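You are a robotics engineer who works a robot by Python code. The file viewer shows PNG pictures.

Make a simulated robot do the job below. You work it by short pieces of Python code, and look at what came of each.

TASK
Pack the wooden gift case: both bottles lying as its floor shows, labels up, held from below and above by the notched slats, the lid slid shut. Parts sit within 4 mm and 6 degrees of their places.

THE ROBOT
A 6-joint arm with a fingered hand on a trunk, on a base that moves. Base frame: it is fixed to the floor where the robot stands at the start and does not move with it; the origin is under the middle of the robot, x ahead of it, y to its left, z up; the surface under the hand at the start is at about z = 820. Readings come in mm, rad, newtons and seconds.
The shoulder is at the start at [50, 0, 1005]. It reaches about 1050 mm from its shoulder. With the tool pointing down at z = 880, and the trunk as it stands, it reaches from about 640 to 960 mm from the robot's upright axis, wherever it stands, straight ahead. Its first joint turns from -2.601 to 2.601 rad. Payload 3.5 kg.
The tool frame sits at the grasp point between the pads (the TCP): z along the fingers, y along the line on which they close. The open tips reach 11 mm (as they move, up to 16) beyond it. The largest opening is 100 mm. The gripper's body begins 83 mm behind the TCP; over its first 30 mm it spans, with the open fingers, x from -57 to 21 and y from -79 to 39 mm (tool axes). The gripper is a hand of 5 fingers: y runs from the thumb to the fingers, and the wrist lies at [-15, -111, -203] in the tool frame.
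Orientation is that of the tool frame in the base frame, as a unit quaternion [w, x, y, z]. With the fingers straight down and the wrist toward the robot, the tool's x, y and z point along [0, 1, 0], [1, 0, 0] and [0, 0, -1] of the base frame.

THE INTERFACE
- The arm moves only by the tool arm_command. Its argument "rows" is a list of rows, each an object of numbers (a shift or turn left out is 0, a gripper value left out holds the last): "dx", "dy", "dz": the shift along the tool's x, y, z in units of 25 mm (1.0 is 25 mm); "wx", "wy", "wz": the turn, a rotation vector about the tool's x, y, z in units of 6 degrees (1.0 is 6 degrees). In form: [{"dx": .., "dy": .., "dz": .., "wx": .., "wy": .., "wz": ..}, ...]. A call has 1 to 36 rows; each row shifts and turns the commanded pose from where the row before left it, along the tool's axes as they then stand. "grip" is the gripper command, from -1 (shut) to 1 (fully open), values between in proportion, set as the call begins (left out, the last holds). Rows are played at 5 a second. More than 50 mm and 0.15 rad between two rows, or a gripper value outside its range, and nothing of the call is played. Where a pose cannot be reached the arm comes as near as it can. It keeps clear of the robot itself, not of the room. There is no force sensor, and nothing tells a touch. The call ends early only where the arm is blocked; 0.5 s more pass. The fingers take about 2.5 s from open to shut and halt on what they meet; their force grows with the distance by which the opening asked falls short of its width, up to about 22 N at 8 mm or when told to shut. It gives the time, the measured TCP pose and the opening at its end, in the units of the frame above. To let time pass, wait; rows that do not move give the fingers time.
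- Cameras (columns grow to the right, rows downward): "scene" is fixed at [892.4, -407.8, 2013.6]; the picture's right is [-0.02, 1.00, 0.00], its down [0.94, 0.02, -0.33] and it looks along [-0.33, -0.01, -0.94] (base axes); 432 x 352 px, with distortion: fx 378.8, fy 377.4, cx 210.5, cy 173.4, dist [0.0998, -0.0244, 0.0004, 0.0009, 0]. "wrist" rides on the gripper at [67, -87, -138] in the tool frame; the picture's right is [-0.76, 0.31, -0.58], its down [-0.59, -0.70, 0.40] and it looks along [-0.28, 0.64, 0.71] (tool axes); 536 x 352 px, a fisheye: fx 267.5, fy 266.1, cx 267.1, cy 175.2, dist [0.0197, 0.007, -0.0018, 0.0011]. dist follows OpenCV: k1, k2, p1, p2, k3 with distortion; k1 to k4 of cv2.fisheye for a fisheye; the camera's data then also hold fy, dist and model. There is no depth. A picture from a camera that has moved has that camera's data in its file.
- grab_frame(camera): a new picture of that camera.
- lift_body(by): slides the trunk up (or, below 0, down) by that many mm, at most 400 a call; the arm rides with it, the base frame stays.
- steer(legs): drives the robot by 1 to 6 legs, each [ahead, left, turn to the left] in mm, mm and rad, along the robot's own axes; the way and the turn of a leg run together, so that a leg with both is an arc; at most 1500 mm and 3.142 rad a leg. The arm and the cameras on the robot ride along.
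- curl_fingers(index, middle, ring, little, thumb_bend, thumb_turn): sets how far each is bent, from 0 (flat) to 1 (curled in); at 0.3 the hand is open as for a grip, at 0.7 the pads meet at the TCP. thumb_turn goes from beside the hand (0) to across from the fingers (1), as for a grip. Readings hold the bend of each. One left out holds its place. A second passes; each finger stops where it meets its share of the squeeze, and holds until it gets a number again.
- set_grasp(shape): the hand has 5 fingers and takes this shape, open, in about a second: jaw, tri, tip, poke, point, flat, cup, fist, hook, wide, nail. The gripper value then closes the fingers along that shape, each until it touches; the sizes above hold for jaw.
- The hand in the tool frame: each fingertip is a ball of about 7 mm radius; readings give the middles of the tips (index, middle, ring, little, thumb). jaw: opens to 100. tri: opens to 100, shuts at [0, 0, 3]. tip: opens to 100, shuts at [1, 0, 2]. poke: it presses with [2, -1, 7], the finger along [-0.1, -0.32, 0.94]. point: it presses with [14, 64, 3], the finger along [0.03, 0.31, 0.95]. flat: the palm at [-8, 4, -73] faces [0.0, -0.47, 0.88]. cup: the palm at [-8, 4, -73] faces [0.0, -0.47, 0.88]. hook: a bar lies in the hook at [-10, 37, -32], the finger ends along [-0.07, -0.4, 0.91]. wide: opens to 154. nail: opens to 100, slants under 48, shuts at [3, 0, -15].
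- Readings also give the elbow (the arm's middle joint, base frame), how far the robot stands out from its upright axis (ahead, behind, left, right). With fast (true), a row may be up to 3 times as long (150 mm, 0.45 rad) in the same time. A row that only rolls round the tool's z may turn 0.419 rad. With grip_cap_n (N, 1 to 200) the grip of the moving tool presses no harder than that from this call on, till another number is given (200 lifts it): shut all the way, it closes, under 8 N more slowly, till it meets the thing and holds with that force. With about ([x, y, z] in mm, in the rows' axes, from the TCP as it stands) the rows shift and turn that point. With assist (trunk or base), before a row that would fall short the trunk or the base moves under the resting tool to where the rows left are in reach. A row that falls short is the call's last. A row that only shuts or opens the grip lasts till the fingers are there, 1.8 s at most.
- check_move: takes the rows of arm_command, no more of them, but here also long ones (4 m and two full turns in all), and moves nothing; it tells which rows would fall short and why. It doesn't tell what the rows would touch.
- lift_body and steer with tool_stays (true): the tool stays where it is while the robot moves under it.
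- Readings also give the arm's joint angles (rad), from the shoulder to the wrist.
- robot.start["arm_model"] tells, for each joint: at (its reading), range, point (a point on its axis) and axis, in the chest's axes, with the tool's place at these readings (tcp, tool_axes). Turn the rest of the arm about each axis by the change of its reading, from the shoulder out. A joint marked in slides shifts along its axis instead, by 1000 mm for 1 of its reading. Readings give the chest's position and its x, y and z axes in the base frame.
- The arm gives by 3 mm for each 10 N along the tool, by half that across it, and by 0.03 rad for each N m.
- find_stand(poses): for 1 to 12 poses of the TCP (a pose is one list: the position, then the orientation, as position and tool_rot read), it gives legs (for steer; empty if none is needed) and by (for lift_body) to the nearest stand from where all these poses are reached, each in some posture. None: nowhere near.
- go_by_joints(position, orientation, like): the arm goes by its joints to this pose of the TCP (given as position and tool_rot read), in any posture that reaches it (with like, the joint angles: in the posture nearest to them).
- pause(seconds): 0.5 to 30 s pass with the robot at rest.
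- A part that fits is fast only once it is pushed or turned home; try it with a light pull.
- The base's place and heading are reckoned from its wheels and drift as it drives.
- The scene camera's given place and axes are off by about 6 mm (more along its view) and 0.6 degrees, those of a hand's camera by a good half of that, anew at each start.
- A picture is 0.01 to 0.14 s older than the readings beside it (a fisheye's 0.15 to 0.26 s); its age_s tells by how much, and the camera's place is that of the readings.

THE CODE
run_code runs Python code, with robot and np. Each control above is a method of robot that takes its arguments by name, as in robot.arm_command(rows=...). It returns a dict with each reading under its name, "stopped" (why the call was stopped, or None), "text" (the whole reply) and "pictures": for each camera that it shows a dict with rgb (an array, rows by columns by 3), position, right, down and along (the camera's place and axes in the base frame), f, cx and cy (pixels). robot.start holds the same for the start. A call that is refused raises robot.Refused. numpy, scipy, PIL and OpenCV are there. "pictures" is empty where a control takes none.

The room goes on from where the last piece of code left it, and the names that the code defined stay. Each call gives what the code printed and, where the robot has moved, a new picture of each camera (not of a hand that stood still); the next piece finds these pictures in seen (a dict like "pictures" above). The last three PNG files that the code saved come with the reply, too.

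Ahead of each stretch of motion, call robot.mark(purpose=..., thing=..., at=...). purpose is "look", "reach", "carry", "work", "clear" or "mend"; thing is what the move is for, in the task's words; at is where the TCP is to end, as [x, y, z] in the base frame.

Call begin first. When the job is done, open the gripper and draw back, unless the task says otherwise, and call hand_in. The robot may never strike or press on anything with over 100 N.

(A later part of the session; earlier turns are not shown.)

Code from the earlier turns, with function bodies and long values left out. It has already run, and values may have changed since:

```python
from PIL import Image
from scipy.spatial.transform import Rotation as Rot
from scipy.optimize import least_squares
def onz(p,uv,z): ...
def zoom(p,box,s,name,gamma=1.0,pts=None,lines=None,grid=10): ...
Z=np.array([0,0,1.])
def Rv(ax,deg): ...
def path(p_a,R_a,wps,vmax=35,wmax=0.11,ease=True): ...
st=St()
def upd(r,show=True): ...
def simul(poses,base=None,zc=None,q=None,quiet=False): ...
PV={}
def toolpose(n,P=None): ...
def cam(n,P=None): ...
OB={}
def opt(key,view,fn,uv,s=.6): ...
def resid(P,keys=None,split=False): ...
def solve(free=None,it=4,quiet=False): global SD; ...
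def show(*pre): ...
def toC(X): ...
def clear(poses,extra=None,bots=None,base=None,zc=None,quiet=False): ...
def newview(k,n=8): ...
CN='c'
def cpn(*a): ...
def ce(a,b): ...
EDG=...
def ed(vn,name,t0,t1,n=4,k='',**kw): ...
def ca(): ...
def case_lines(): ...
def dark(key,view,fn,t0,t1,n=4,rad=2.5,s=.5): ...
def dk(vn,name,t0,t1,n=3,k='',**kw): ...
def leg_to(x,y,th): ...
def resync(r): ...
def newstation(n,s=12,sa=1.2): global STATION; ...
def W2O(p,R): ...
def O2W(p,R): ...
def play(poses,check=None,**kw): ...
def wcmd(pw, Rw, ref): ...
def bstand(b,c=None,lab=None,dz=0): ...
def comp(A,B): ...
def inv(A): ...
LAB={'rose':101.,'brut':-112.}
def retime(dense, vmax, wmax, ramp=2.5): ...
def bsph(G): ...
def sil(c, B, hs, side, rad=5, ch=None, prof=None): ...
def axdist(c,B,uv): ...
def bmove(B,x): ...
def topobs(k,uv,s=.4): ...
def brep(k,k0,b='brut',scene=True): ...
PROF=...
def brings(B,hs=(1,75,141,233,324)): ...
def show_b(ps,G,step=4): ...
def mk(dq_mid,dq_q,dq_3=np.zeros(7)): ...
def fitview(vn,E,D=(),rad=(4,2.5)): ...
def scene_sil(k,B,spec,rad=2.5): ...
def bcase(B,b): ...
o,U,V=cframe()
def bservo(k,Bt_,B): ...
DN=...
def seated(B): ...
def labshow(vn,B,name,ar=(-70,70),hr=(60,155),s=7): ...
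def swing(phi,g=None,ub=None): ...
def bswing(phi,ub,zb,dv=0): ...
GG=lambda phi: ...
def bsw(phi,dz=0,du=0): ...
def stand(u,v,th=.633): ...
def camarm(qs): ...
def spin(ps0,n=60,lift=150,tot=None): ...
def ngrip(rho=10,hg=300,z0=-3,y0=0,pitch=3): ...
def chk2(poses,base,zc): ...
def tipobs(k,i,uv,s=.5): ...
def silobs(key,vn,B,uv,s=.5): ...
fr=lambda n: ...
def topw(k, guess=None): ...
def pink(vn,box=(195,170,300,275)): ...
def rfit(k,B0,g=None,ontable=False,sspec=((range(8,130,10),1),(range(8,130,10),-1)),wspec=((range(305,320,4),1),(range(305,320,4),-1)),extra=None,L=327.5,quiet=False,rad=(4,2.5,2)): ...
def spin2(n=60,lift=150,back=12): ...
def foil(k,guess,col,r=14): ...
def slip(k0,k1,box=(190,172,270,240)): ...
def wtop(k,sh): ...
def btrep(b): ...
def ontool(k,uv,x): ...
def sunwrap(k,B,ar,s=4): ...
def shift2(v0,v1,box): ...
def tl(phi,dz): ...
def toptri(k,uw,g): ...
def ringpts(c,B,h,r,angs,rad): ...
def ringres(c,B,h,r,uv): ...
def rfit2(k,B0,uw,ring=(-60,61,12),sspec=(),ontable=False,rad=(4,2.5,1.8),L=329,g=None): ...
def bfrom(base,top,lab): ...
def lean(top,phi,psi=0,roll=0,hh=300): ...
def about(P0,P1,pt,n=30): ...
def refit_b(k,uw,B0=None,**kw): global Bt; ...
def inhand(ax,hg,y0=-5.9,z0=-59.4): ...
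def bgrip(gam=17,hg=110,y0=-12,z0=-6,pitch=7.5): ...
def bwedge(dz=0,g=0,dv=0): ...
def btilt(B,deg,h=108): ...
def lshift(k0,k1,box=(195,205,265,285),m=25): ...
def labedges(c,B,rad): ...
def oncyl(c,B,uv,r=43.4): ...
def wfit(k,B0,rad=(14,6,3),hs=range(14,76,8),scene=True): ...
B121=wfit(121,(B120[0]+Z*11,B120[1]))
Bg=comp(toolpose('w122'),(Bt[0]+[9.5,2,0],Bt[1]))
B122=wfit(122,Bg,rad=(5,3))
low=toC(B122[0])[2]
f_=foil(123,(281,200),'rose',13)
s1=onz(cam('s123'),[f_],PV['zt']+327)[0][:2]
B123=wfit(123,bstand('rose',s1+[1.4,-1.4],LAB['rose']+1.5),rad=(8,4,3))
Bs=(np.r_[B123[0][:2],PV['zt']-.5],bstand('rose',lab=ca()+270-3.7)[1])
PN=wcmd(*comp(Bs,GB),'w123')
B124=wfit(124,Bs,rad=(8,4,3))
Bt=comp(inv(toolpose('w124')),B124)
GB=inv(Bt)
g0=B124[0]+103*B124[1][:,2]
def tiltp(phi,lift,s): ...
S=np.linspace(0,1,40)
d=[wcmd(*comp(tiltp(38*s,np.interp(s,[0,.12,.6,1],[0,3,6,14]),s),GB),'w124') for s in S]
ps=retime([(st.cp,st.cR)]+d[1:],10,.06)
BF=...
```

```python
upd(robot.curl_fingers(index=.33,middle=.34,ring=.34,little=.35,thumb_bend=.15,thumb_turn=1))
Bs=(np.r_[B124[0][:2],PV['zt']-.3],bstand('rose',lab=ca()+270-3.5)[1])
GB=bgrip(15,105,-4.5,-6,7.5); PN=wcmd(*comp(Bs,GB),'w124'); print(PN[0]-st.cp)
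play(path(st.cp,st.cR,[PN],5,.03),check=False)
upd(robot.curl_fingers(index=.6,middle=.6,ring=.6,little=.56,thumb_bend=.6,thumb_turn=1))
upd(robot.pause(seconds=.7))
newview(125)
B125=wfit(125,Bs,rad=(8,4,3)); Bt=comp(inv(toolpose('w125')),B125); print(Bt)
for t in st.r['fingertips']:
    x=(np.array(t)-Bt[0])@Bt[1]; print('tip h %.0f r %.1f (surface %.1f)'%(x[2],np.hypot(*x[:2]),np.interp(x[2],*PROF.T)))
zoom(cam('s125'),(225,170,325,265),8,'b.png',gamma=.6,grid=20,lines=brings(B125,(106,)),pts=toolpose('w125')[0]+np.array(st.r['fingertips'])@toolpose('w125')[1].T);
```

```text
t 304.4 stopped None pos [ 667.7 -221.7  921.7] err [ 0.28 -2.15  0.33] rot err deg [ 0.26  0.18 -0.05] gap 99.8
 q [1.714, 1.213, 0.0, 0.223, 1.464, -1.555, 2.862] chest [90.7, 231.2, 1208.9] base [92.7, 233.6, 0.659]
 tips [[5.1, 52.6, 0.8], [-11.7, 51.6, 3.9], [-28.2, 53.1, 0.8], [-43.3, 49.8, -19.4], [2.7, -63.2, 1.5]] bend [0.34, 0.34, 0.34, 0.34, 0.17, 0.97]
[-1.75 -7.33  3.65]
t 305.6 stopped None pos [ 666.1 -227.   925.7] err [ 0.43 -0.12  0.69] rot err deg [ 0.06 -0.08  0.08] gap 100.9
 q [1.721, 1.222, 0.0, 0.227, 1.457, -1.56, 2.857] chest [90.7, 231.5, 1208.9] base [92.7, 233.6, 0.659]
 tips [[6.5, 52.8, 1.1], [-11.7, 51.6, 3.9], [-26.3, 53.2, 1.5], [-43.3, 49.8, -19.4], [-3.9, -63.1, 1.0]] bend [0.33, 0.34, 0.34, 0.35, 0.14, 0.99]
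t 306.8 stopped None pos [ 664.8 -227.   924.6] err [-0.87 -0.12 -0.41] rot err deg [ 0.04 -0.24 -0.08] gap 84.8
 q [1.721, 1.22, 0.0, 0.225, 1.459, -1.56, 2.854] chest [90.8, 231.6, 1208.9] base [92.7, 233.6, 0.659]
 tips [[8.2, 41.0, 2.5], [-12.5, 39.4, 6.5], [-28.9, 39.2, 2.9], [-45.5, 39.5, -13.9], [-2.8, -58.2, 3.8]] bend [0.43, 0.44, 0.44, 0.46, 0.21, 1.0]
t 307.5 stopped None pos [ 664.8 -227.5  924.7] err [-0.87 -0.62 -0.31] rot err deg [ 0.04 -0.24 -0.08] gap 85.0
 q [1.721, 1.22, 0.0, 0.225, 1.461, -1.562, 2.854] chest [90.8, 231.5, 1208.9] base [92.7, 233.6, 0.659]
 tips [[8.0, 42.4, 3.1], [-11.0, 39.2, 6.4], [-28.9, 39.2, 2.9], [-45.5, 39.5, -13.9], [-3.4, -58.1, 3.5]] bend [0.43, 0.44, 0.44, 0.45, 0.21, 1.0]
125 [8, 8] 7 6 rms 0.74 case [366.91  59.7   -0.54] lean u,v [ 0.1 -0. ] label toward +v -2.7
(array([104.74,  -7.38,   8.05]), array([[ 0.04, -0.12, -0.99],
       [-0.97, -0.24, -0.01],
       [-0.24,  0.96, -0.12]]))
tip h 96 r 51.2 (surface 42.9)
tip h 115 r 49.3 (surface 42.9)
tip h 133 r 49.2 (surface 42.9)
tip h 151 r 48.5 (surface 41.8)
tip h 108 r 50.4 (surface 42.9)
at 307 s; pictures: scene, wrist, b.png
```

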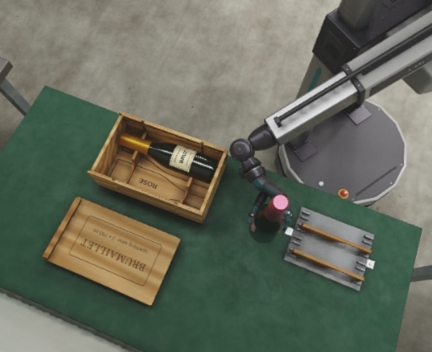

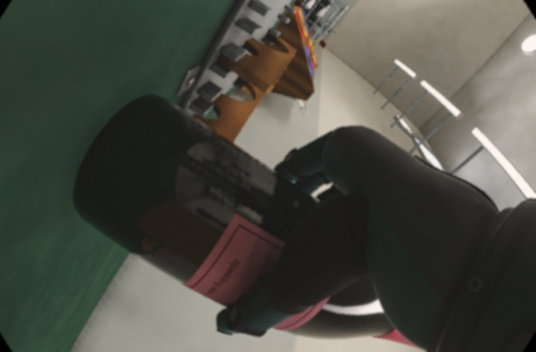

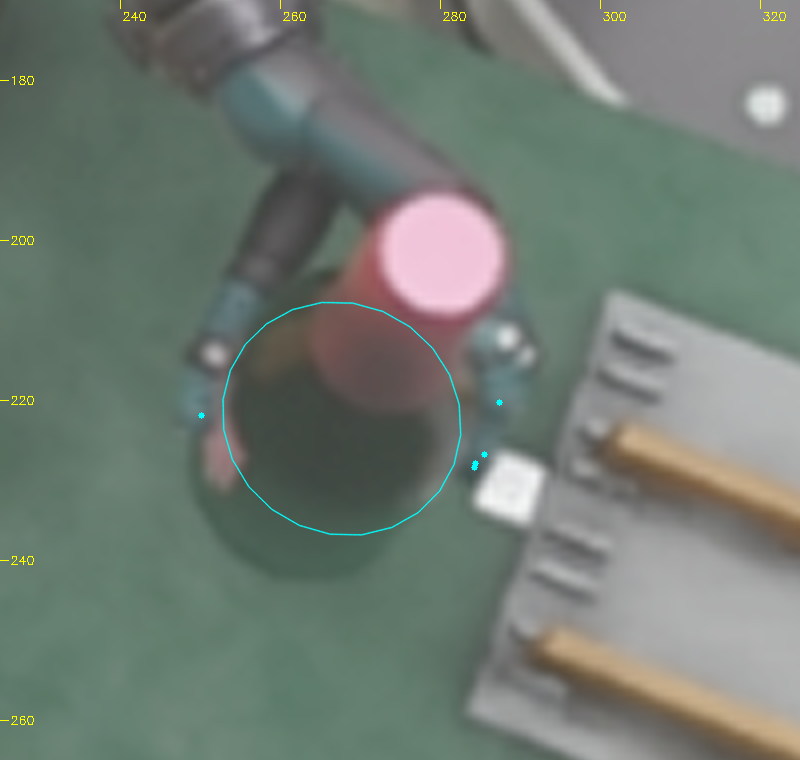

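```python
GB=inv(Bt); g0=B125[0]+105*B125[1][:,2]
def leanB(grip,phi,beta=20,yaw=0):
    d=np.cos(np.radians(beta))*U-np.sin(np.radians(beta))*V; R=Rv(np.cross(Z,d),phi)@bstand('rose',lab=ca()+270+yaw)[1]
    return np.array(grip)-105*R[:,2],R
def tiltp(phi):
    f=np.radians(phi); zc=105*np.cos(f)+41*np.sin(f); lift=np.interp(phi,[0,4,18,38],[0,4,10,16])
    return leanB(np.r_[g0[:2],PV['zt']-.5+zc+lift],phi,20,-2.7*max(0,1-phi/25))
d=[wcmd(*comp(tiltp(f),GB),'w125') for f in np.linspace(0,18,20)]
ps=retime([(st.cp,st.cR)]+d[1:],8,.045); qs=simul(ps)
full=[comp(tiltp(f),GB) for f in np.linspace(0,38,20)]; clear(full,BF,bots={})
robot.mark(purpose='carry',thing='rosé bottle',at=[float(x) for x in W2O(*comp(bwedge(),GB))[0]])
play(ps)
newview(126); lshift(125,126,(195,205,265,285))
B126=wfit(126,comp(toolpose('w126'),Bt),rad=(10,5,3)); print(comp(inv(toolpose('w126')),B126))
a=zoom(cam('w125'),(40,70,340,352),2.2,'a.png',gamma=.7,grid=20); b=zoom(cam('w126'),(40,70,340,352),2.2,'a.png',gamma=.7,grid=20,lines=brings(B126,(4,75)))
Image.fromarray(np.hstack([a,b])).save('a.png')
```

```text
n 10 min margins [0.84 0.56 9.   0.42 1.41 0.44 0.15] min|q6| 1.5 end q [ 1.71  1.27  0.    0.21  1.32 -1.5   2.64] max step [0.   0.01 0.   0.   0.02 0.01 0.03]
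{'hand/case': (2.0, 0, 0), 'hand/table': (31.6, 0, 9), 'arm/case': (45.0, 0, 0), 'held/rack': (55.6, 0, 0)}
t 309.9 stopped None pos [ 666.6 -227.5  940.6] err [ 1.17 -0.38  0.4 ] rot err deg [ 0.07 -0.04 -0.26] gap 85.4
 q [1.709, 1.272, 0.0, 0.204, 1.321, -1.489, 2.641] chest [91.0, 230.9, 1209.5] base [92.7, 233.6, 0.659]
 tips [[9.3, 42.7, 3.2], [-11.0, 39.2, 6.4], [-27.9, 38.3, 3.3], [-45.7, 37.5, -13.0], [-1.6, -56.7, 3.5]] bend [0.42, 0.44, 0.45, 0.47, 0.23, 0.99]
label shift px 125 126 [-4.25 -5.12] 0.956
126 [8, 8] 7 6 rms 0.7 case [340.42  68.02  17.66] lean u,v [14.6 -3. ] label toward +v -1.7
(array([107.82,  -1.86,   5.96]), array([[ 0.08, -0.07, -0.99],
       [-0.97, -0.24, -0.06],
       [-0.24,  0.97, -0.08]]))
at 310 s; pictures: scene, wrist, a.png
```

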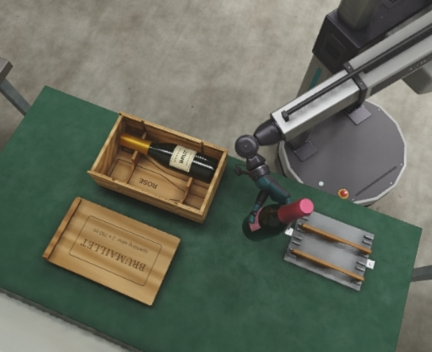

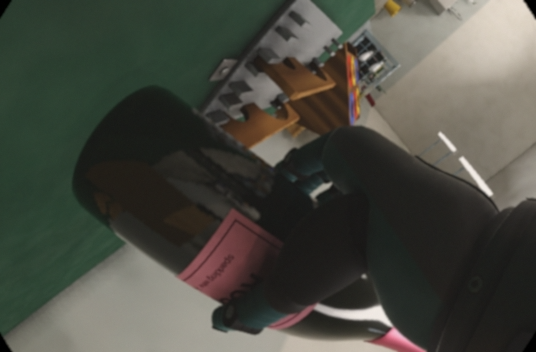

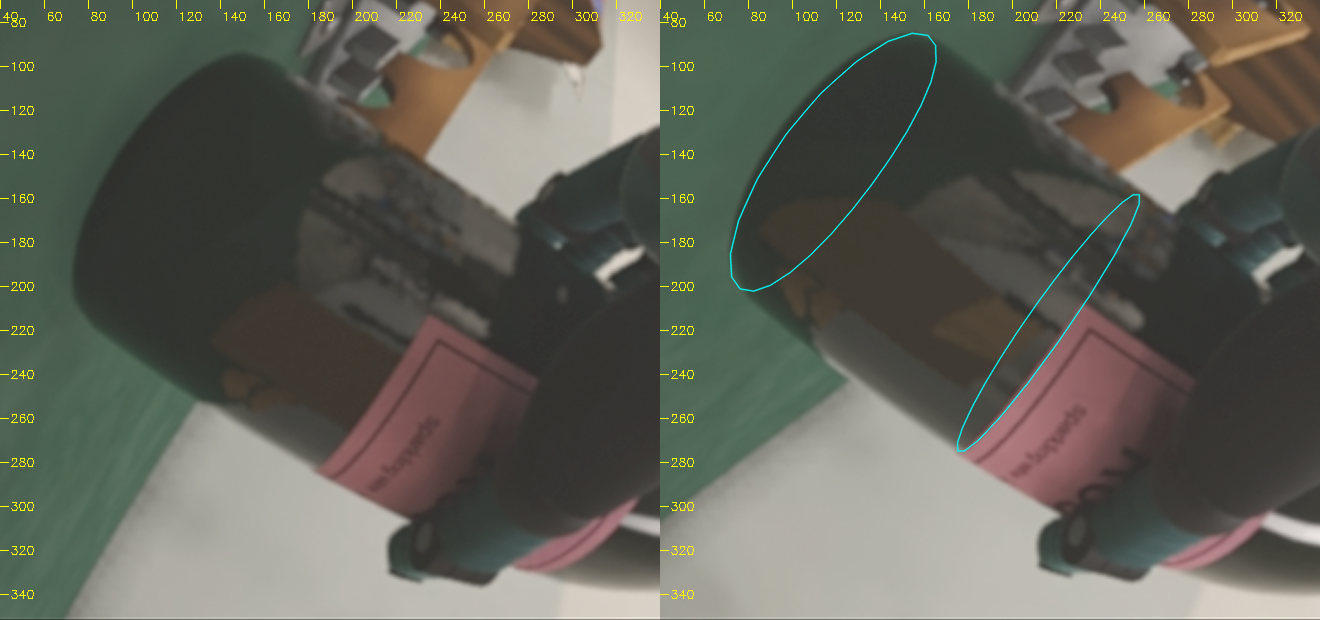

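```python
d=[wcmd(*comp(tiltp(f),GB),'w125') for f in np.linspace(18,39,20)]
ps=retime([(st.cp,st.cR)]+d[1:],8,.05); qs=simul(ps)
play(ps)
newview(127); lshift(126,127,(190,200,260,280))
Bt=comp(inv(toolpose('w126')),B126)
B127=wfit(127,comp(toolpose('w127'),Bt),rad=(8,4,3)); Bt=comp(inv(toolpose('w127')),B127); print(Bt)
play([(st.cp+Z*16,st.cR)],check=False)
newview(128); lshift(127,128,(190,200,260,280))
B128=wfit(128,comp(toolpose('w128'),Bt),rad=(8,4,3)); print(comp(inv(toolpose('w128')),B128))
a=zoom(cam('w126'),(40,70,340,352),2.2,'a.png',gamma=.7,grid=20); b=zoom(cam('w128'),(40,70,340,352),2.2,'a.png',gamma=.7,grid=20,lines=brings(B128,(4,75)))
Image.fromarray(np.hstack([a,b])).save('a.png')
```

```text
n 10 min margins [0.85 0.61 9.   0.5  1.55 0.51 0.37] min|q6| 1.35 end q [ 1.69  1.29  0.    0.18  1.19 -1.35  2.37] max step [0.   0.   0.   0.   0.02 0.02 0.04]
t 312.3 stopped None pos [ 664.7 -228.4  938.3] err [-0.68  0.07 -0.26] rot err deg [0.28 0.06 0.11] gap 85.5
 q [1.691, 1.293, 0.0, 0.178, 1.189, -1.349, 2.374] chest [91.0, 230.9, 1209.5] base [92.7, 233.6, 0.659]
 tips [[9.5, 44.1, 3.0], [-11.0, 40.4, 5.8], [-29.1, 38.7, 3.3], [-45.7, 37.5, -13.0], [-0.4, -56.2, 3.2]] bend [0.41, 0.43, 0.44, 0.47, 0.24, 0.99]
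label shift px 126 127 [-0.5  -2.38] 0.961
127 [8, 8] 7 6 rms 1.85 case [307.53  77.41  33.86] lean u,v [31.9 -9.9] label toward +v -1.1
(array([108.57,  -0.44,   4.28]), array([[ 0.08, -0.08, -0.99],
       [-0.98, -0.2 , -0.06],
       [-0.2 ,  0.98, -0.09]]))
t 312.9 stopped None pos [ 664.7 -228.5  954.5] err [-0.68 -0.03 -0.06] rot err deg [0.39 0.1  0.01] gap 85.5
 q [1.689, 1.318, 0.0, 0.175, 1.183, -1.358, 2.398] chest [91.0, 231.0, 1209.5] base [92.7, 233.6, 0.659]
 tips [[9.5, 44.1, 3.0], [-11.0, 40.4, 5.8], [-28.8, 39.2, 2.9], [-45.7, 37.5, -13.0], [-0.4, -56.2, 3.2]] bend [0.41, 0.43, 0.44, 0.47, 0.24, 0.99]
label shift px 127 128 [-0.12 -0.38] 0.999
128 [8, 8] 7 6 rms 1.6 case [308.71  77.47  49.89] lean u,v [31.3 -9.4] label toward +v -1.9
(array([108.2 ,   0.6 ,   4.76]), array([[ 0.09, -0.07, -0.99],
       [-0.97, -0.22, -0.08],
       [-0.21,  0.97, -0.09]]))
at 313 s; pictures: scene, wrist, a.png
```

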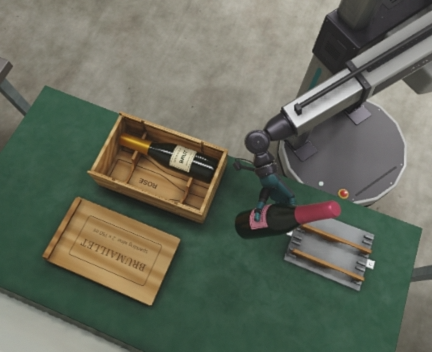

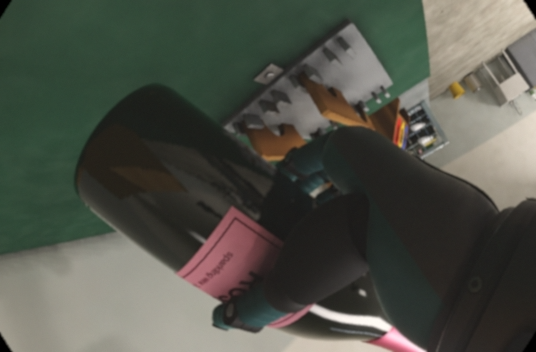

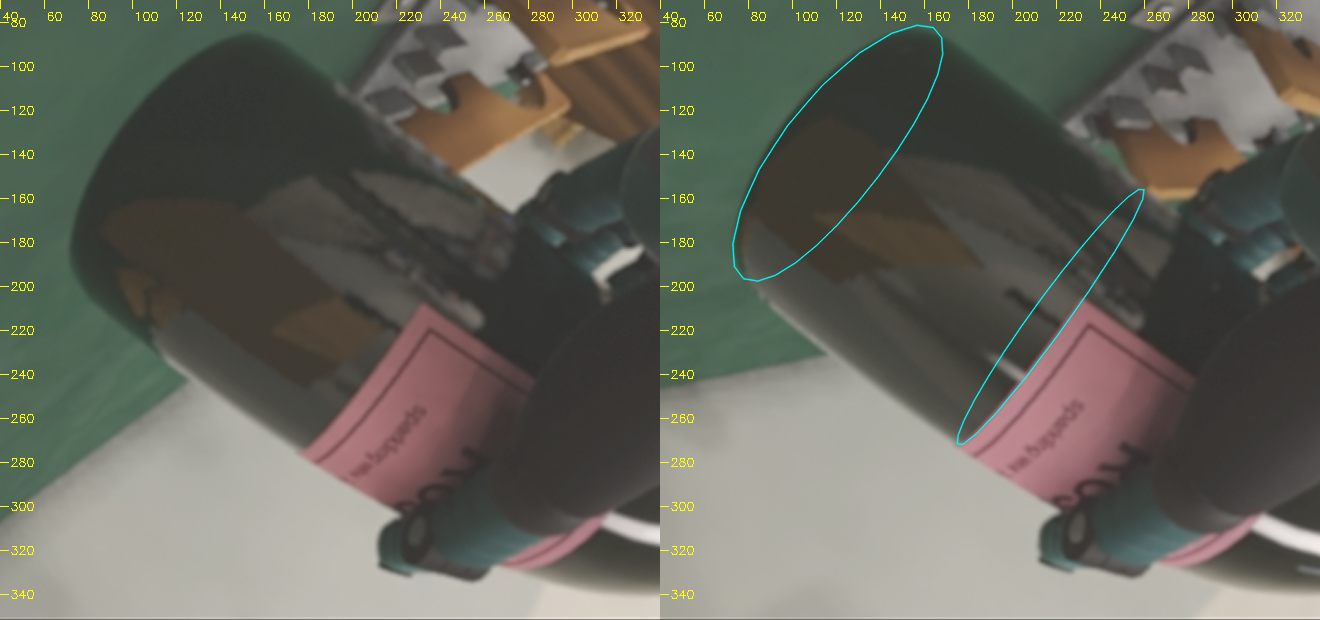

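```python
def wfit(k,B0,rad=(14,6,3),hs=range(14,76,8),sh=(range(225,316,12),range(225,316,12))):
    c=cam('w%d'%k); B=B0; cs=cam('s%d'%k)
    for rr in rad:
        S=[(c,sil(c,B,hs,sd,rad=rr),.6) for sd in (1,-1)]+[(cs,sil(cs,B,h_,sd,rad=min(rr,3.5),ch=np.array([1,-1,0.])),1.2) for sd,h_ in zip((1,-1),sh)]
        E=labedges(c,B,rr); EH=np.array([e[1] for e in E if e[0]=='h']); EA=np.array([e[1] for e in E if e[0]=='a'])
        def f(x):
            Bx=bmove(B,x); r=[]
            for cc,uv,s in S:
                if len(uv): h,d=axdist(cc,Bx,uv); r.append((np.abs(d)-np.interp(h,*PROF.T))/s)
            if len(EH): r.append((oncyl(c,Bx,EH)[1]-74.5)/.5)
            if len(EA): r.append((oncyl(c,Bx,EA)[0]+57.3)/.7)
            r.append(x/10); return np.concatenate(r)
        res=least_squares(f,np.zeros(6),loss='soft_l1'); B=bmove(B,res.x)
    a=B[1][:,2]; n=B[1][:,0]
    print(k,[len(s[1]) for s in S],len(EH),len(EA),'rms',np.sqrt(np.mean(res.fun**2)).round(2),'case',toC(B[0]),'lean u,v',np.degrees([np.arctan2(a@U,a[2]),np.arcsin(a@V)]).round(1),'label toward +v',np.degrees(np.arcsin(n@V)).round(1))
    return B
B128=wfit(128,B128,rad=(5,3,3)); Bt=comp(inv(toolpose('w128')),B128); print(Bt); GB=inv(Bt)
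zoom(cam('s128'),(225,170,355,260),7,'b.png',gamma=.6,grid=20,lines=brings(B128,(4,75,141,215,329)));
b=st.r['robot x, y, heading']; bc=toC(O2W(np.array([b[0],b[1],0]),np.eye(3))[0])
lift=145-(toC(B128[0])[2]-41*np.hypot(*B128[1][:2,2])); du=-128-toC(B128[0])[0]; dv=47-toC(B128[0])[1]; print(lift,du,dv)
SI=stand(bc[0]+du,bc[1]+dv,b[2]); print(SI,bc+[du,dv,0])
tp,tR=toolpose('w128')
for s in np.linspace(0,1,8):
    P=(tp+Z*lift+(U*du+V*dv)*s,tR); print(clear([P],np.vstack([BF,bsph(GB)]),bots={},base=stand(bc[0]+du*s,bc[1]+dv*s,b[2]),quiet=True))
qs=simul([W2O(tp+Z*z,tR) for z in np.linspace(0,lift,5)])
ds=[W2O(*comp(bsw(33,z,6),GB)) for z in (120,60)]+[W2O(*comp(bsw(p),GB)) for p in (33,24,16,8)]+[W2O(*comp(bwedge(),GB))]
qs=simul(ds,SI,None,qs[-1]); print(qs.round(2))
for P in ds: print(clear([O2W(*P)],BF,bots={},base=SI,quiet=True))
GN=ngrip(13,308,-8,-1,3)
ds=[W2O(*comp(bwedge(),GN))]+[W2O(*comp(bsw(p),GN)) for p in range(10,91,10)]
qs=simul(ds,SI,None,[1.64,1.6,0,.2,1.5,-1.4,0]); print(qs.round(2),camarm(qs).min())
```

```text
128 [8, 8, 8, 8] 7 6 rms 0.77 case [307.74  77.35  49.93] lean u,v [34.5 -9.4] label toward +v -1.5
(array([108.76,  -0.14,   4.45]), array([[ 0.08, -0.07, -0.99],
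       [-0.98, -0.21, -0.06],
       [-0.2 ,  0.98, -0.08]]))
118.92297929491504 -435.7356672991626 -30.345107121233653
(np.float64(-68.78703397958897), np.float64(-172.242746811275), 0.659) [ 205.94 -653.37 -820.34]
{'hand/case': (124.1, 0, 9), 'hand/table': (225.6, 0, 5), 'hand/rack': (189.3, 0, 5), 'arm/case': (208.2, 0, 0), 'arm/table': (296.4, 0, 2), 'arm/rack': (331.7, 0, 2), 'held/case': (105.1, 0, 11), 'held/table': (142.2, 0, 11), 'held/rack': (149.0, 0, 11)}
{'hand/case': (115.8, 0, 9), 'hand/table': (225.6, 0, 5), 'hand/rack': (223.4, 0, 5), 'arm/case': (189.6, 0, 0), 'arm/table': (296.4, 0, 2), 'arm/rack': (358.2, 0, 2), 'held/case': (51.3, 0, 11), 'held/table': (142.2, 0, 11), 'held/rack': (199.0, 0, 6)}
{'hand/case': (118.4, 0, 5), 'hand/table': (225.6, 0, 5), 'hand/rack': (267.2, 0, 6), 'arm/case': (186.5, 0, 0), 'arm/table': (296.5, 0, 2), 'arm/rack': (391.9, 0, 2), 'held/case': (17.1, 0, 11), 'held/table': (142.2, 0, 11), 'held/rack': (238.7, 0, 6)}
{'hand/case': (99.6, 0, 5), 'hand/table': (225.6, 0, 5), 'hand/rack': (314.3, 0, 6), 'arm/case': (187.4, 0, 0), 'arm/table': (296.5, 0, 2), 'arm/rack': (431.3, 0, 2), 'held/case': (27.6, 0, 11), 'held/table': (142.2, 0, 11), 'held/rack': (286.3, 0, 6)}
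{'hand/case': (108.3, 0, 5), 'hand/table': (225.6, 0, 5), 'hand/rack': (365.8, 0, 6), 'arm/case': (188.5, 0, 0), 'arm/table': (296.5, 0, 2), 'arm/rack': (473.2, 0, 3), 'held/case': (30.1, 0, 11), 'held/table': (142.2, 0, 11), 'held/rack': (338.6, 0, 6)}
{'hand/case': (116.1, 0, 5), 'hand/table': (225.6, 0, 5), 'hand/rack': (420.2, 0, 6), 'arm/case': (189.6, 0, 0), 'arm/table': (296.5, 0, 2), 'arm/rack': (516.3, 0, 4), 'held/case': (32.7, 0, 11), 'held/table': (142.2, 0, 11), 'held/rack': (393.8, 0, 6)}
{'hand/case': (114.0, 0, 5), 'hand/table': (225.6, 0, 5), 'hand/rack': (476.2, 0, 7), 'arm/case': (190.8, 0, 0), 'arm/table': (296.5, 0, 2), 'arm/rack': (560.2, 0, 5), 'held/case': (35.5, 0, 11), 'held/table': (142.2, 0, 11), 'held/rack': (450.8, 0, 3)}
{'hand/case': (112.0, 0, 5), 'hand/table': (225.6, 0, 5), 'hand/rack': (532.7, 0, 7), 'arm/case': (192.1, 0, 0), 'arm/table': (296.6, 0, 2), 'arm/rack': (604.8, 0, 6), 'held/case': (38.5, 0, 11), 'held/table': (142.2, 0, 11), 'held/rack': (507.3, 0, 3)}
n 5 min margins [0.87 0.65 9.   0.62 1.68 0.57 0.44] min|q6| 1.36 end q [ 1.69  1.5   0.    0.16  1.15 -1.43  2.57] max step [0.   0.05 0.   0.01 0.01 0.02 0.04]
n 7 min margins [0.8  0.62 9.   0.23 1.42 0.39 0.16] min|q6| 1.33 end q [ 1.77  1.28  0.    0.27  1.45 -1.62  2.85] max step [0.03 0.09 0.   0.02 0.1  0.09 0.08]
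[[ 1.66  1.52  0.    0.17  1.05 -1.41  2.76]
 [ 1.66  1.43  0.    0.18  1.07 -1.36  2.68]
 [ 1.67  1.34  0.    0.19  1.08 -1.33  2.59]
 [ 1.7   1.34  0.    0.21  1.18 -1.42  2.66]
 [ 1.72  1.32  0.    0.23  1.27 -1.49  2.72]
 [ 1.74  1.31  0.    0.25  1.36 -1.56  2.78]
 [ 1.77  1.28  0.    0.27  1.45 -1.62  2.85]]
{'hand/case': (123.6, 0, 5), 'hand/table': (228.5, 0, 5), 'hand/rack': (530.7, 0, 7), 'arm/case': (199.6, 0, 0), 'arm/table': (308.8, 0, 2), 'arm/rack': (598.0, 0, 6), 'held/case': (96.9, 0, 0), 'held/table': (209.1, 0, 0), 'held/rack': (506.9, 0, 3)}
{'hand/case': (67.2, 0, 9), 'hand/table': (168.5, 0, 5), 'hand/rack': (509.2, 0, 7), 'arm/case': (144.4, 0, 0), 'arm/table': (259.7, 0, 2), 'arm/rack': (582.2, 0, 6), 'held/case': (52.8, 0, 0), 'held/table': (149.1, 0, 0), 'held/rack': (486.6, 0, 3)}
{'hand/case': (19.9, 0, 9), 'hand/table': (108.5, 0, 5), 'hand/rack': (499.7, 0, 7), 'arm/case': (89.9, 0, 0), 'arm/table': (209.0, 0, 0), 'arm/rack': (570.0, 0, 5), 'held/case': (38.1, 0, 4), 'held/table': (89.1, 0, 0), 'held/rack': (478.9, 0, 3)}
{'hand/case': (22.3, 0, 9), 'hand/table': (114.5, 0, 9), 'hand/rack': (518.6, 0, 7), 'arm/case': (80.5, 0, 0), 'arm/table': (199.3, 0, 0), 'arm/rack': (580.0, 0, 6), 'held/case': (38.2, 0, 4), 'held/table': (101.2, 0, 0), 'held/rack': (495.3, 0, 3)}
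{'hand/case': (26.6, 0, 9), 'hand/table': (100.2, 0, 9), 'hand/rack': (535.6, 0, 6), 'arm/case': (69.7, 0, 0), 'arm/table': (187.0, 0, 0), 'arm/rack': (586.9, 0, 7), 'held/case': (36.6, 0, 4), 'held/table': (110.1, 0, 5), 'held/rack': (509.8, 0, 6)}
{'hand/case': (26.5, 0, 8), 'hand/table': (84.7, 0, 9), 'hand/rack': (551.2, 0, 6), 'arm/case': (61.0, 0, 0), 'arm/table': (171.8, 0, 0), 'arm/rack': (592.3, 0, 8), 'held/case': (32.0, 0, 8), 'held/table': (117.7, 0, 5), 'held/rack': (523.1, 0, 6)}
{'hand/case': (9.9, 0, 8), 'hand/table': (62.4, 0, 9), 'hand/rack': (571.9, 0, 6), 'arm/case': (55.2, 0, 0), 'arm/table': (148.3, 0, 0), 'arm/rack': (597.4, 0, 9), 'held/case': (18.2, 0, 9), 'held/table': (118.1, 0, 5), 'held/rack': (542.5, 0, 6)}
n 10 min margins [0.79 0.6  9.   0.22 1.33 0.51 2.48] min|q6| 0.41 end q [ 1.17  1.27  0.    0.08  0.28 -0.41 -0.42] max step [0.08 0.08 0.   0.04 0.23 0.15 0.09]
[[ 1.77  1.49  0.    0.28  1.53 -1.5  -0.11]
 [ 1.72  1.53  0.    0.23  1.42 -1.43 -0.19]
 [ 1.66  1.55  0.    0.2   1.31 -1.35 -0.27]
 [ 1.59  1.56  0.    0.16  1.19 -1.25 -0.34]
 [ 1.52  1.55  0.    0.13  1.07 -1.14 -0.41]
 [ 1.44  1.52  0.    0.11  0.95 -1.01 -0.47]
 [ 1.36  1.48  0.    0.09  0.82 -0.86 -0.5 ]
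 [ 1.28  1.42  0.    0.08  0.68 -0.71 -0.52]
 [ 1.22  1.34  0.    0.07  0.52 -0.56 -0.51]
 [ 1.17  1.27  0.    0.08  0.28 -0.41 -0.42]] 45.43592772600137
at 313 s; pictures: b.png
```

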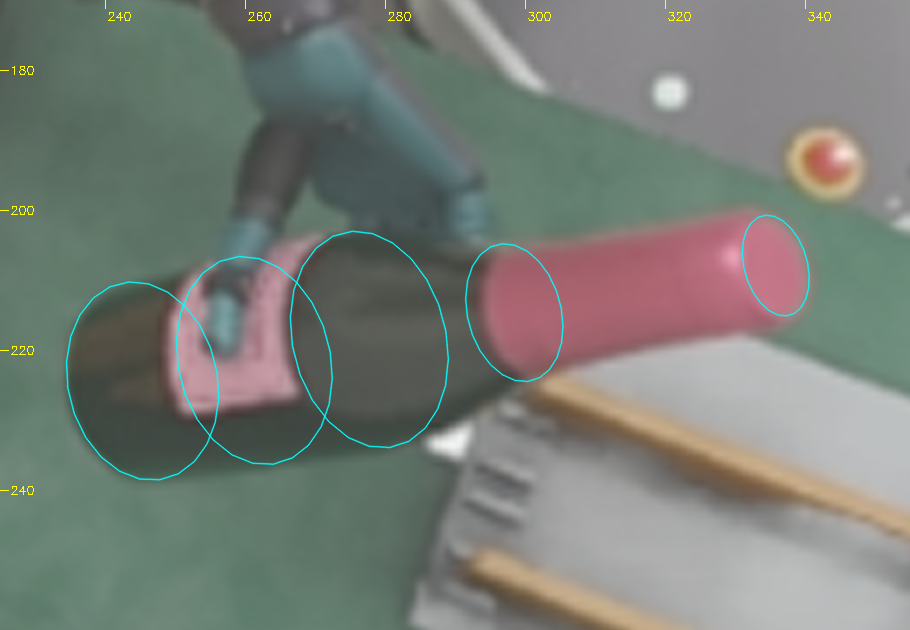

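```python
robot.mark(purpose='carry',thing='rosé bottle',at=[float(x) for x in W2O(*comp(bwedge(),GB))[0]])
ps=retime([(st.cp+Z*z,st.cR) for z in np.linspace(0,lift+2,20)],16,.1,3)
play(ps)
newview(129,4); lshift(128,129,(190,200,260,280))
leg=leg_to(*SI); print(leg)
a=pink('w128',(190,200,260,280)); b_=pink('w129',(190,200,260,280)); print(np.abs(a-b_).mean())
if np.abs(a-b_).mean()<.02:
    r=robot.steer(legs=[leg]); resync(r); newstation('I2')
    newview(130); lshift(129,130,(190,200,260,280))
    zoom(cam('w130'),(0,0,536,352),2.3,'a.png',0.7,lines=case_lines(),grid=50)
    zoom(cam('s130'),(60,70,260,240),5.5,'b.png',gamma=.7,grid=20,lines=brings(comp(toolpose('w130'),Bt),(4,75,141,215,329)));
```

```text
t 315.3 stopped None pos [ 664.9 -228.4 1074. ] err [-0.48  0.07 -1.48] rot err deg [ 0.36  0.18 -0.02] gap 85.5
 q [1.691, 1.501, 0.0, 0.155, 1.154, -1.429, 2.569] chest [91.0, 230.9, 1209.5] base [92.7, 233.6, 0.659]
 tips [[9.5, 44.1, 3.0], [-11.0, 40.4, 5.8], [-28.8, 39.2, 2.9], [-45.7, 37.5, -13.0], [-1.7, -56.0, 3.9]] bend [0.41, 0.43, 0.44, 0.47, 0.24, 0.99]
label shift px 128 129 [-0.25 -0.25] 0.998
[-376.1807392930088, -221.9784869481972, 0.0]
0.005175979766151144
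t 318.3 stopped None pos [ 496.4 -636.6 1074.6] err [0. 0. 0.] rot err deg [0. 0. 0.] gap 85.5
 q [1.689, 1.501, 0.0, 0.154, 1.154, -1.428, 2.569] chest [-78.7, -179.9, 1209.9] base [-80.5, -175.9, 0.665]
 tips [[9.5, 44.1, 3.0], [-11.0, 40.4, 5.8], [-28.8, 39.2, 2.9], [-45.7, 37.5, -13.0], [-1.7, -56.0, 3.9]] bend [0.41, 0.43, 0.44, 0.47, 0.24, 0.99]
label shift px 129 130 [-0.12 -0.25] 0.998
at 318 s; pictures: scene, wrist, a.png, b.png
```

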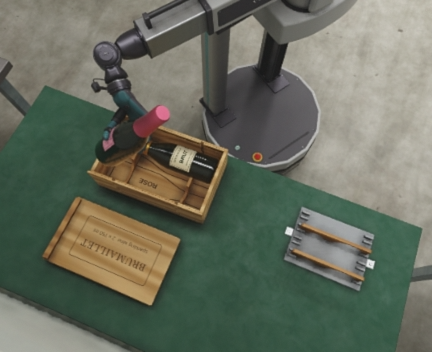

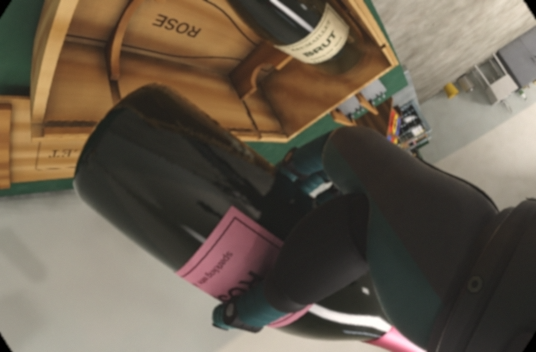

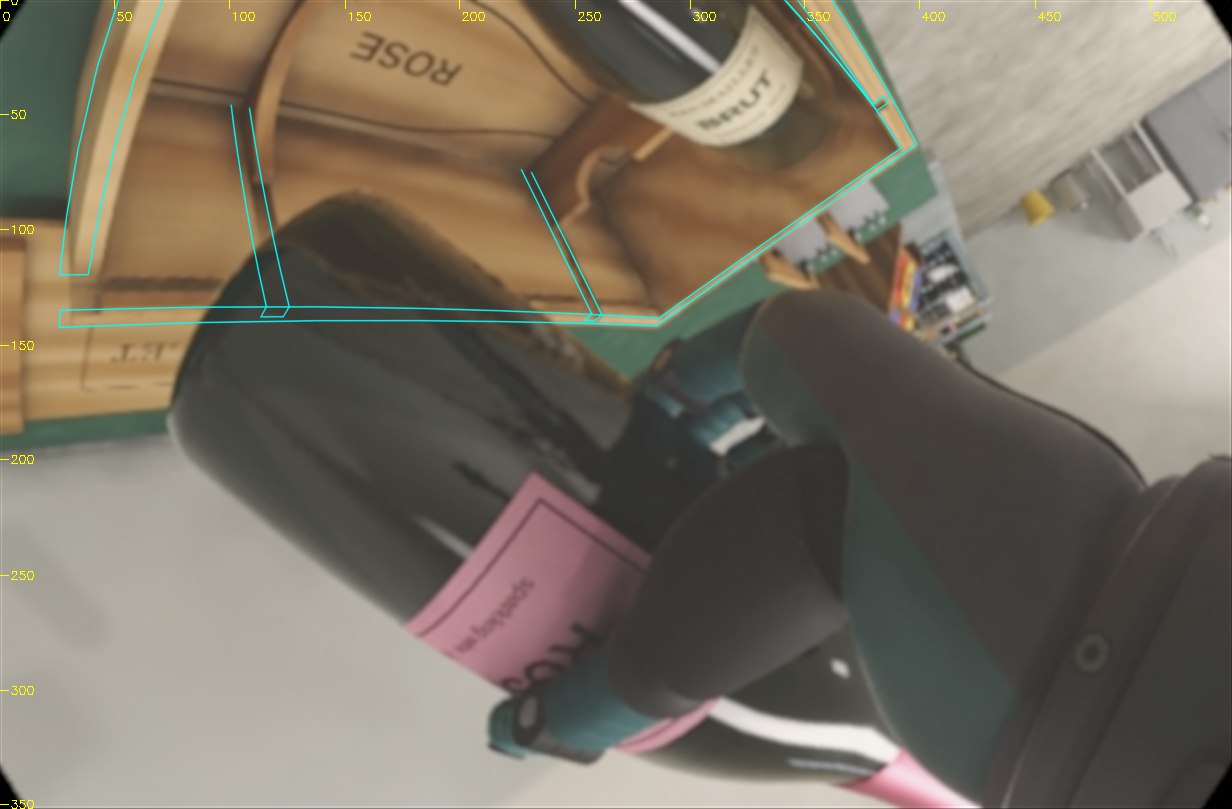

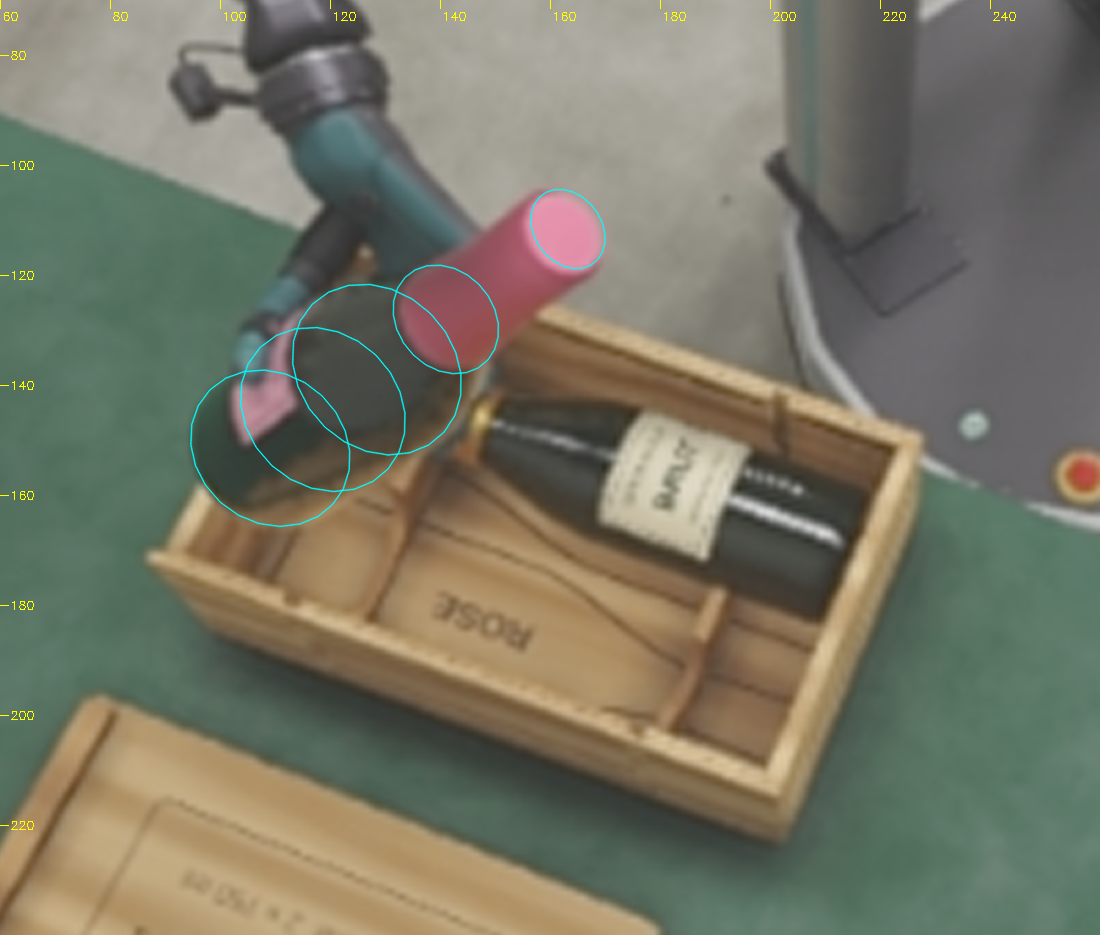

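```python
print(EDG); print(DN)
show('c_',CN)
zoom(cam('w130'),(0,0,200,160),6,'a.png',0.7,lines=case_lines(),grid=10)
zoom(cam('w130'),(200,0,420,160),5.5,'b.png',0.7,lines=case_lines(),grid=10);
```

```text
{'far': (('L', 'W', 'H'), ('-L', 'W', 'H')), 'near': (('L', '-W', 'H'), ('-L', '-W', 'H')), 'endp': (('L', 'W', 'H'), ('L', '-W', 'H')), 'endm': (('-L', 'W', 'E'), ('-L', '-W', 'E')), 'fari': (('L', 'W-T', 'H'), ('-L', 'W-T', 'H')), 'neari': (('L', '-W+T', 'H'), ('-L', '-W+T', 'H')), 'endpi': (('L-TE', 'W', 'H'), ('L-TE', '-W', 'H')), 'endmi': (('-L+TE', 'W', 'E'), ('-L+TE', '-W', 'E')), 'lipi': (('L', 'W-T', 'Hl'), ('-L', 'W-T', 'Hl')), 'g1': (('L', 'W-T', 'G1'), ('-L', 'W-T', 'G1')), 'g0': (('L', 'W-T', 'G0'), ('-L', 'W-T', 'G0')), 'step': (('L', 'W-To', 'H'), ('-L', 'W-To', 'H')), 'corner': (('-L+TE', 'W-T', 'F'), ('-L+TE', 'W-T', 'E')), 'rO': (('bo-bl', 'bv+br', 'F'), ('bo-bl+140', 'bv+br', 'F')), 'rI': (('bo-bl', 'bv-br', 'F'), ('bo-bl+140', 'bv-br', 'F')), 'rB': (('bo-bl', 'bv+br', 'F'), ('bo-bl', 'bv-br', 'F')), 'bO': (('bo+bl', '-bv-br', 'F'), ('bo+bl-140', '-bv-br', 'F')), 'bI': (('bo+bl', '-bv+br', 'F'), ('bo+bl-140', '-bv+br', 'F')), 'bB': (('bo+bl', '-bv-br', 'F'), ('bo+bl', '-bv+br', 'F'))}
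[(('bo+bl', 'bv-nr+2', 'F'), ('bo+bl', 'bv+nr-2', 'F')), (('bo+bl-4', 'bv+nr', 'F'), ('bo+bl-35', 'bv+nr', 'F')), (('bo+bl-4', 'bv-nr', 'F'), ('bo+bl-35', 'bv-nr', 'F')), (('bo+bl-6', '-bv+br', 'F'), ('bo+bl-45', '-bv+br', 'F'))]
c_x=486.61±0.00  c_y=-580.52±0.00  c_a=-20.75±0.00  c_L=183.20±0.00  c_W=109.83±0.00  c_T=10.13±0.00  c_H=126.18±0.00  c_F=7.31±0.00  c_E=111.78±0.00  c_A=100.91±0.00  c_B=-99.85±0.00  c_gw=4.92±0.00  c_gd=6.97±0.00  c_TE=10.53±0.00  c_bl=162.85±0.00  c_bv=48.80±0.00  c_br=43.68±0.00  c_nr=20.09±0.00  c_bo=0.63±0.00  c_Hl=124.00±0.00  c_G1=118.00±0.00  c_G0=107.47±0.00  c_To=5.50±0.00  c4_x=480.35±0.00  c4_y=-579.26±0.00  c4_a=-19.34±0.00
at 318 s; pictures: a.png, b.png
```

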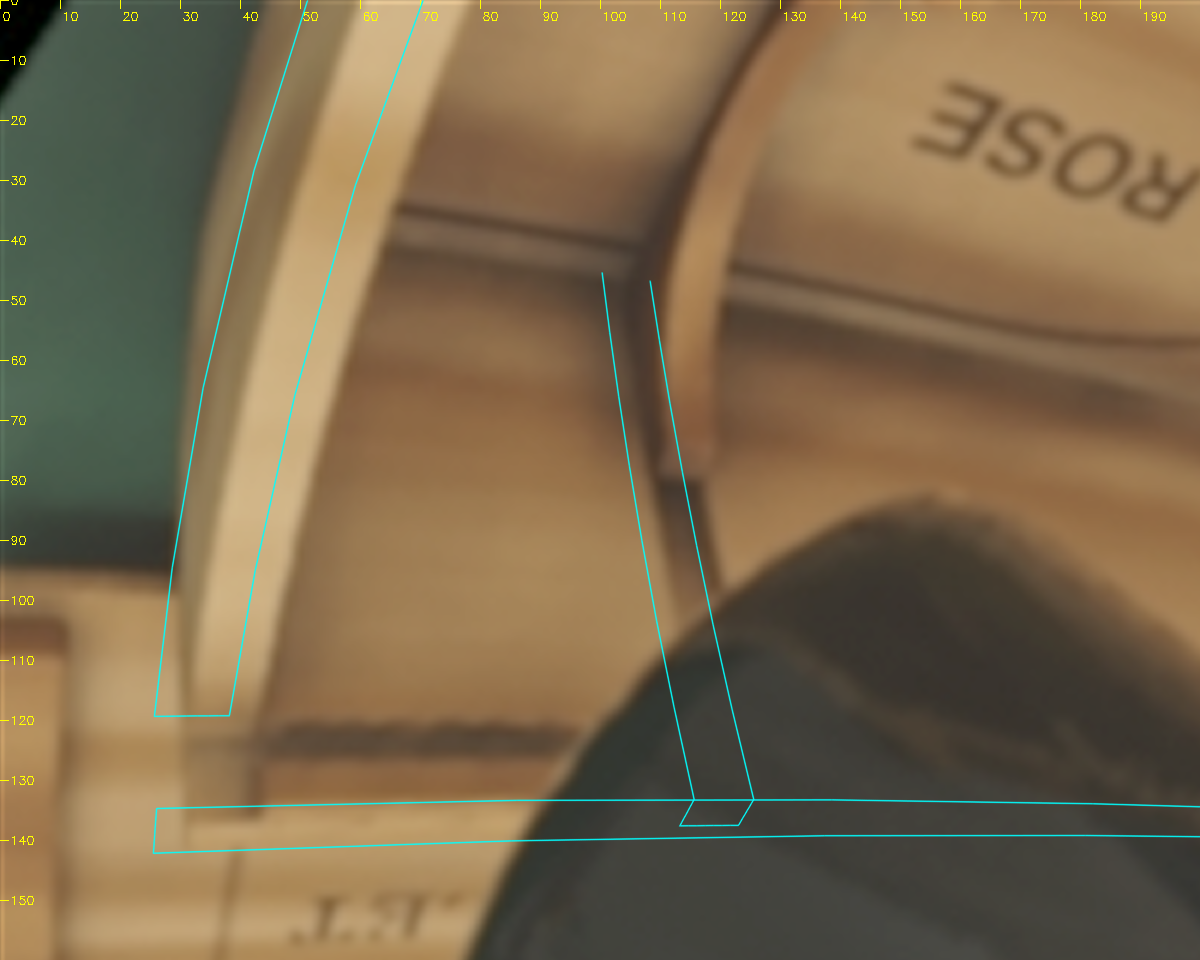

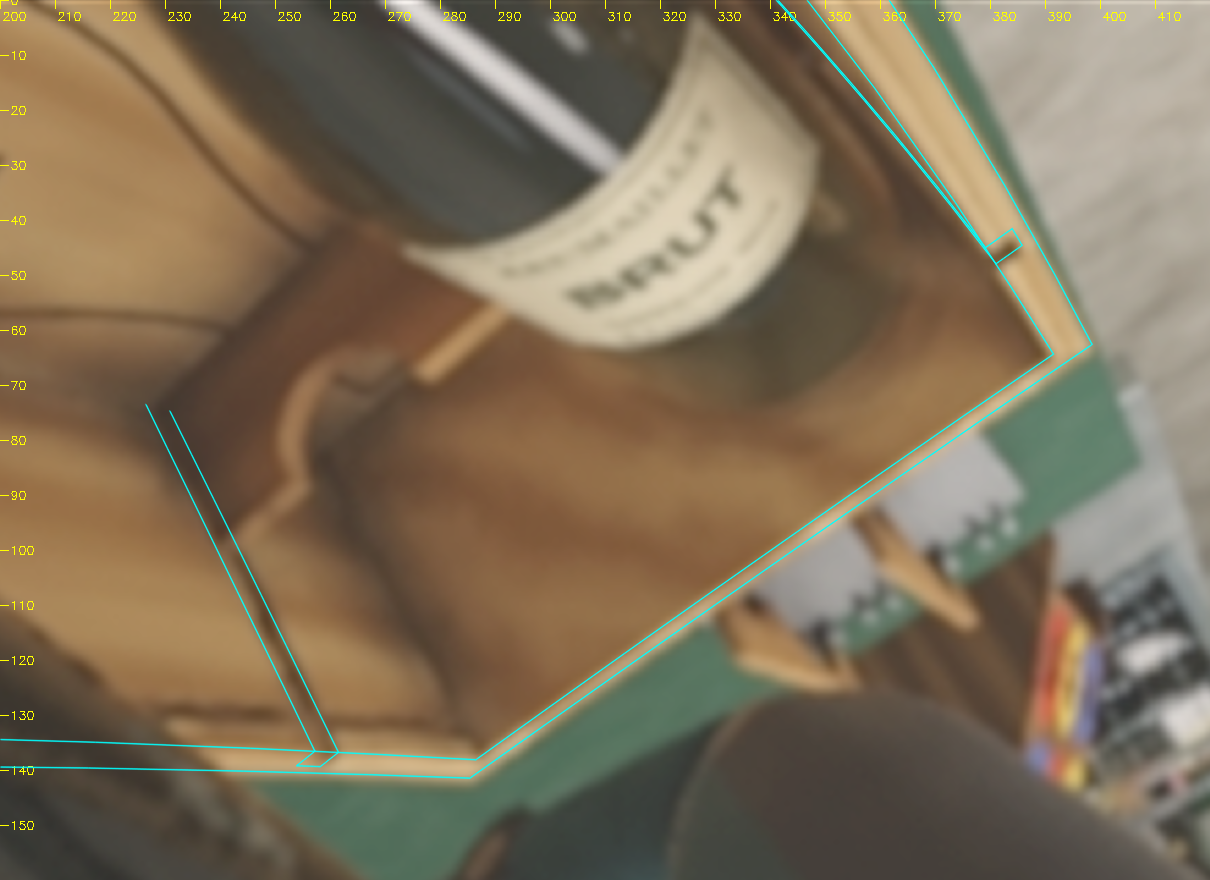

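```python
opt('w130c0','w130',cpn('L','W','H'),(286.3,142.4),1.); opt('w130c1','w130',cpn('L','-W','H'),(399.3,63.3),1.); opt('w130c2','w130',cpn('-L+TE','W-T','E'),(43.7,119.5),1.5); opt('w130c3','w130',cpn('-L','W','H'),(31,142.3),1.5)
fr=lambda n:n.startswith(('I2','w130'))
solve(fr,quiet=True)
for rad in (3,2):
    print([len(ed('w130',nm,a,b,rad=rad)) for nm,a,b in (('endm',.05,.5),('endmi',.05,.5),('endp',.08,.92),('endpi',.08,.9),('far',.03,.25),('near',.05,.45),('neari',.05,.2))],len(dk('w130','rO',.55,1.0,rad=rad)),len(dk('w130','rO',.12,.35,k='b',rad=rad)),len(dark('w130gA','w130',ce(('A','W-T','F'),('A','W-T','H')),.5,.9,2,rad=rad)))
    solve(fr,quiet=True)
show('I2','w130'); print({k:np.round(v,1).tolist() for k,v in resid(PV,[k for k in OB if k.startswith('w130')],True).items()})
B130=wfit(130,comp(toolpose('w130'),Bt),rad=(4,3)); print(comp(inv(toolpose('w130')),B130))
zoom(cam('w130'),(0,0,420,180),2.9,'a.png',0.7,lines=case_lines(),grid=50)
zoom(cam('s130'),(70,90,190,200),8,'b.png',gamma=.7,grid=20,lines=brings(B130,(4,75,141,215,329)));
```

```text
[4, 4, 2, 4, 4, 4, 4] 3 3 2
[4, 4, 3, 2, 4, 4, 4] 3 3 2
I2tx=-2.35±1.83  I2wx=0.03±0.07  I2ty=-1.75±2.14  I2wy=0.02±0.06  I2tz=-0.85±0.62  I2wz=-1.44±0.17  w130tx=-0.04±0.80  w130wx=0.07±0.09  w130ty=0.55±0.80  w130wy=0.07±0.11  w130tz=0.33±0.68  w130wz=0.01±0.12
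{'w130c0': [0.2, -0.6], 'w130c1': [-0.7, 0.4], 'w130c2': [-0.3, 0.0], 'w130c3': [-0.2, 0.0], 'w130endm': [1.0, 0.8, 0.8, 1.0], 'w130endmi': [-0.9, -0.6, -0.6, -0.6], 'w130endp': [-0.0, 0.2, 0.2], 'w130endpi': [-1.5, -1.2], 'w130far': [-0.4, -0.1, -0.1, -0.6], 'w130near': [-0.1, 0.6, 0.8, 0.8], 'w130neari': [-0.2, -0.2, 0.1, -0.2], 'w130rO': [0.1, 0.1, -0.1], 'w130rOb': [0.1, 0.1, 0.1], 'w130gA': [0.9, 0.9]}
130 [8, 8, 8, 8] 7 6 rms 0.58 case [-136.81   41.62  168.13] lean u,v [34.7 -8.8] label toward +v -1.0
(array([109.25,   0.67,   4.48]), array([[ 0.07, -0.06, -1.  ],
       [-0.98, -0.2 , -0.06],
       [-0.2 ,  0.98, -0.07]]))
at 318 s; pictures: a.png, b.png
```

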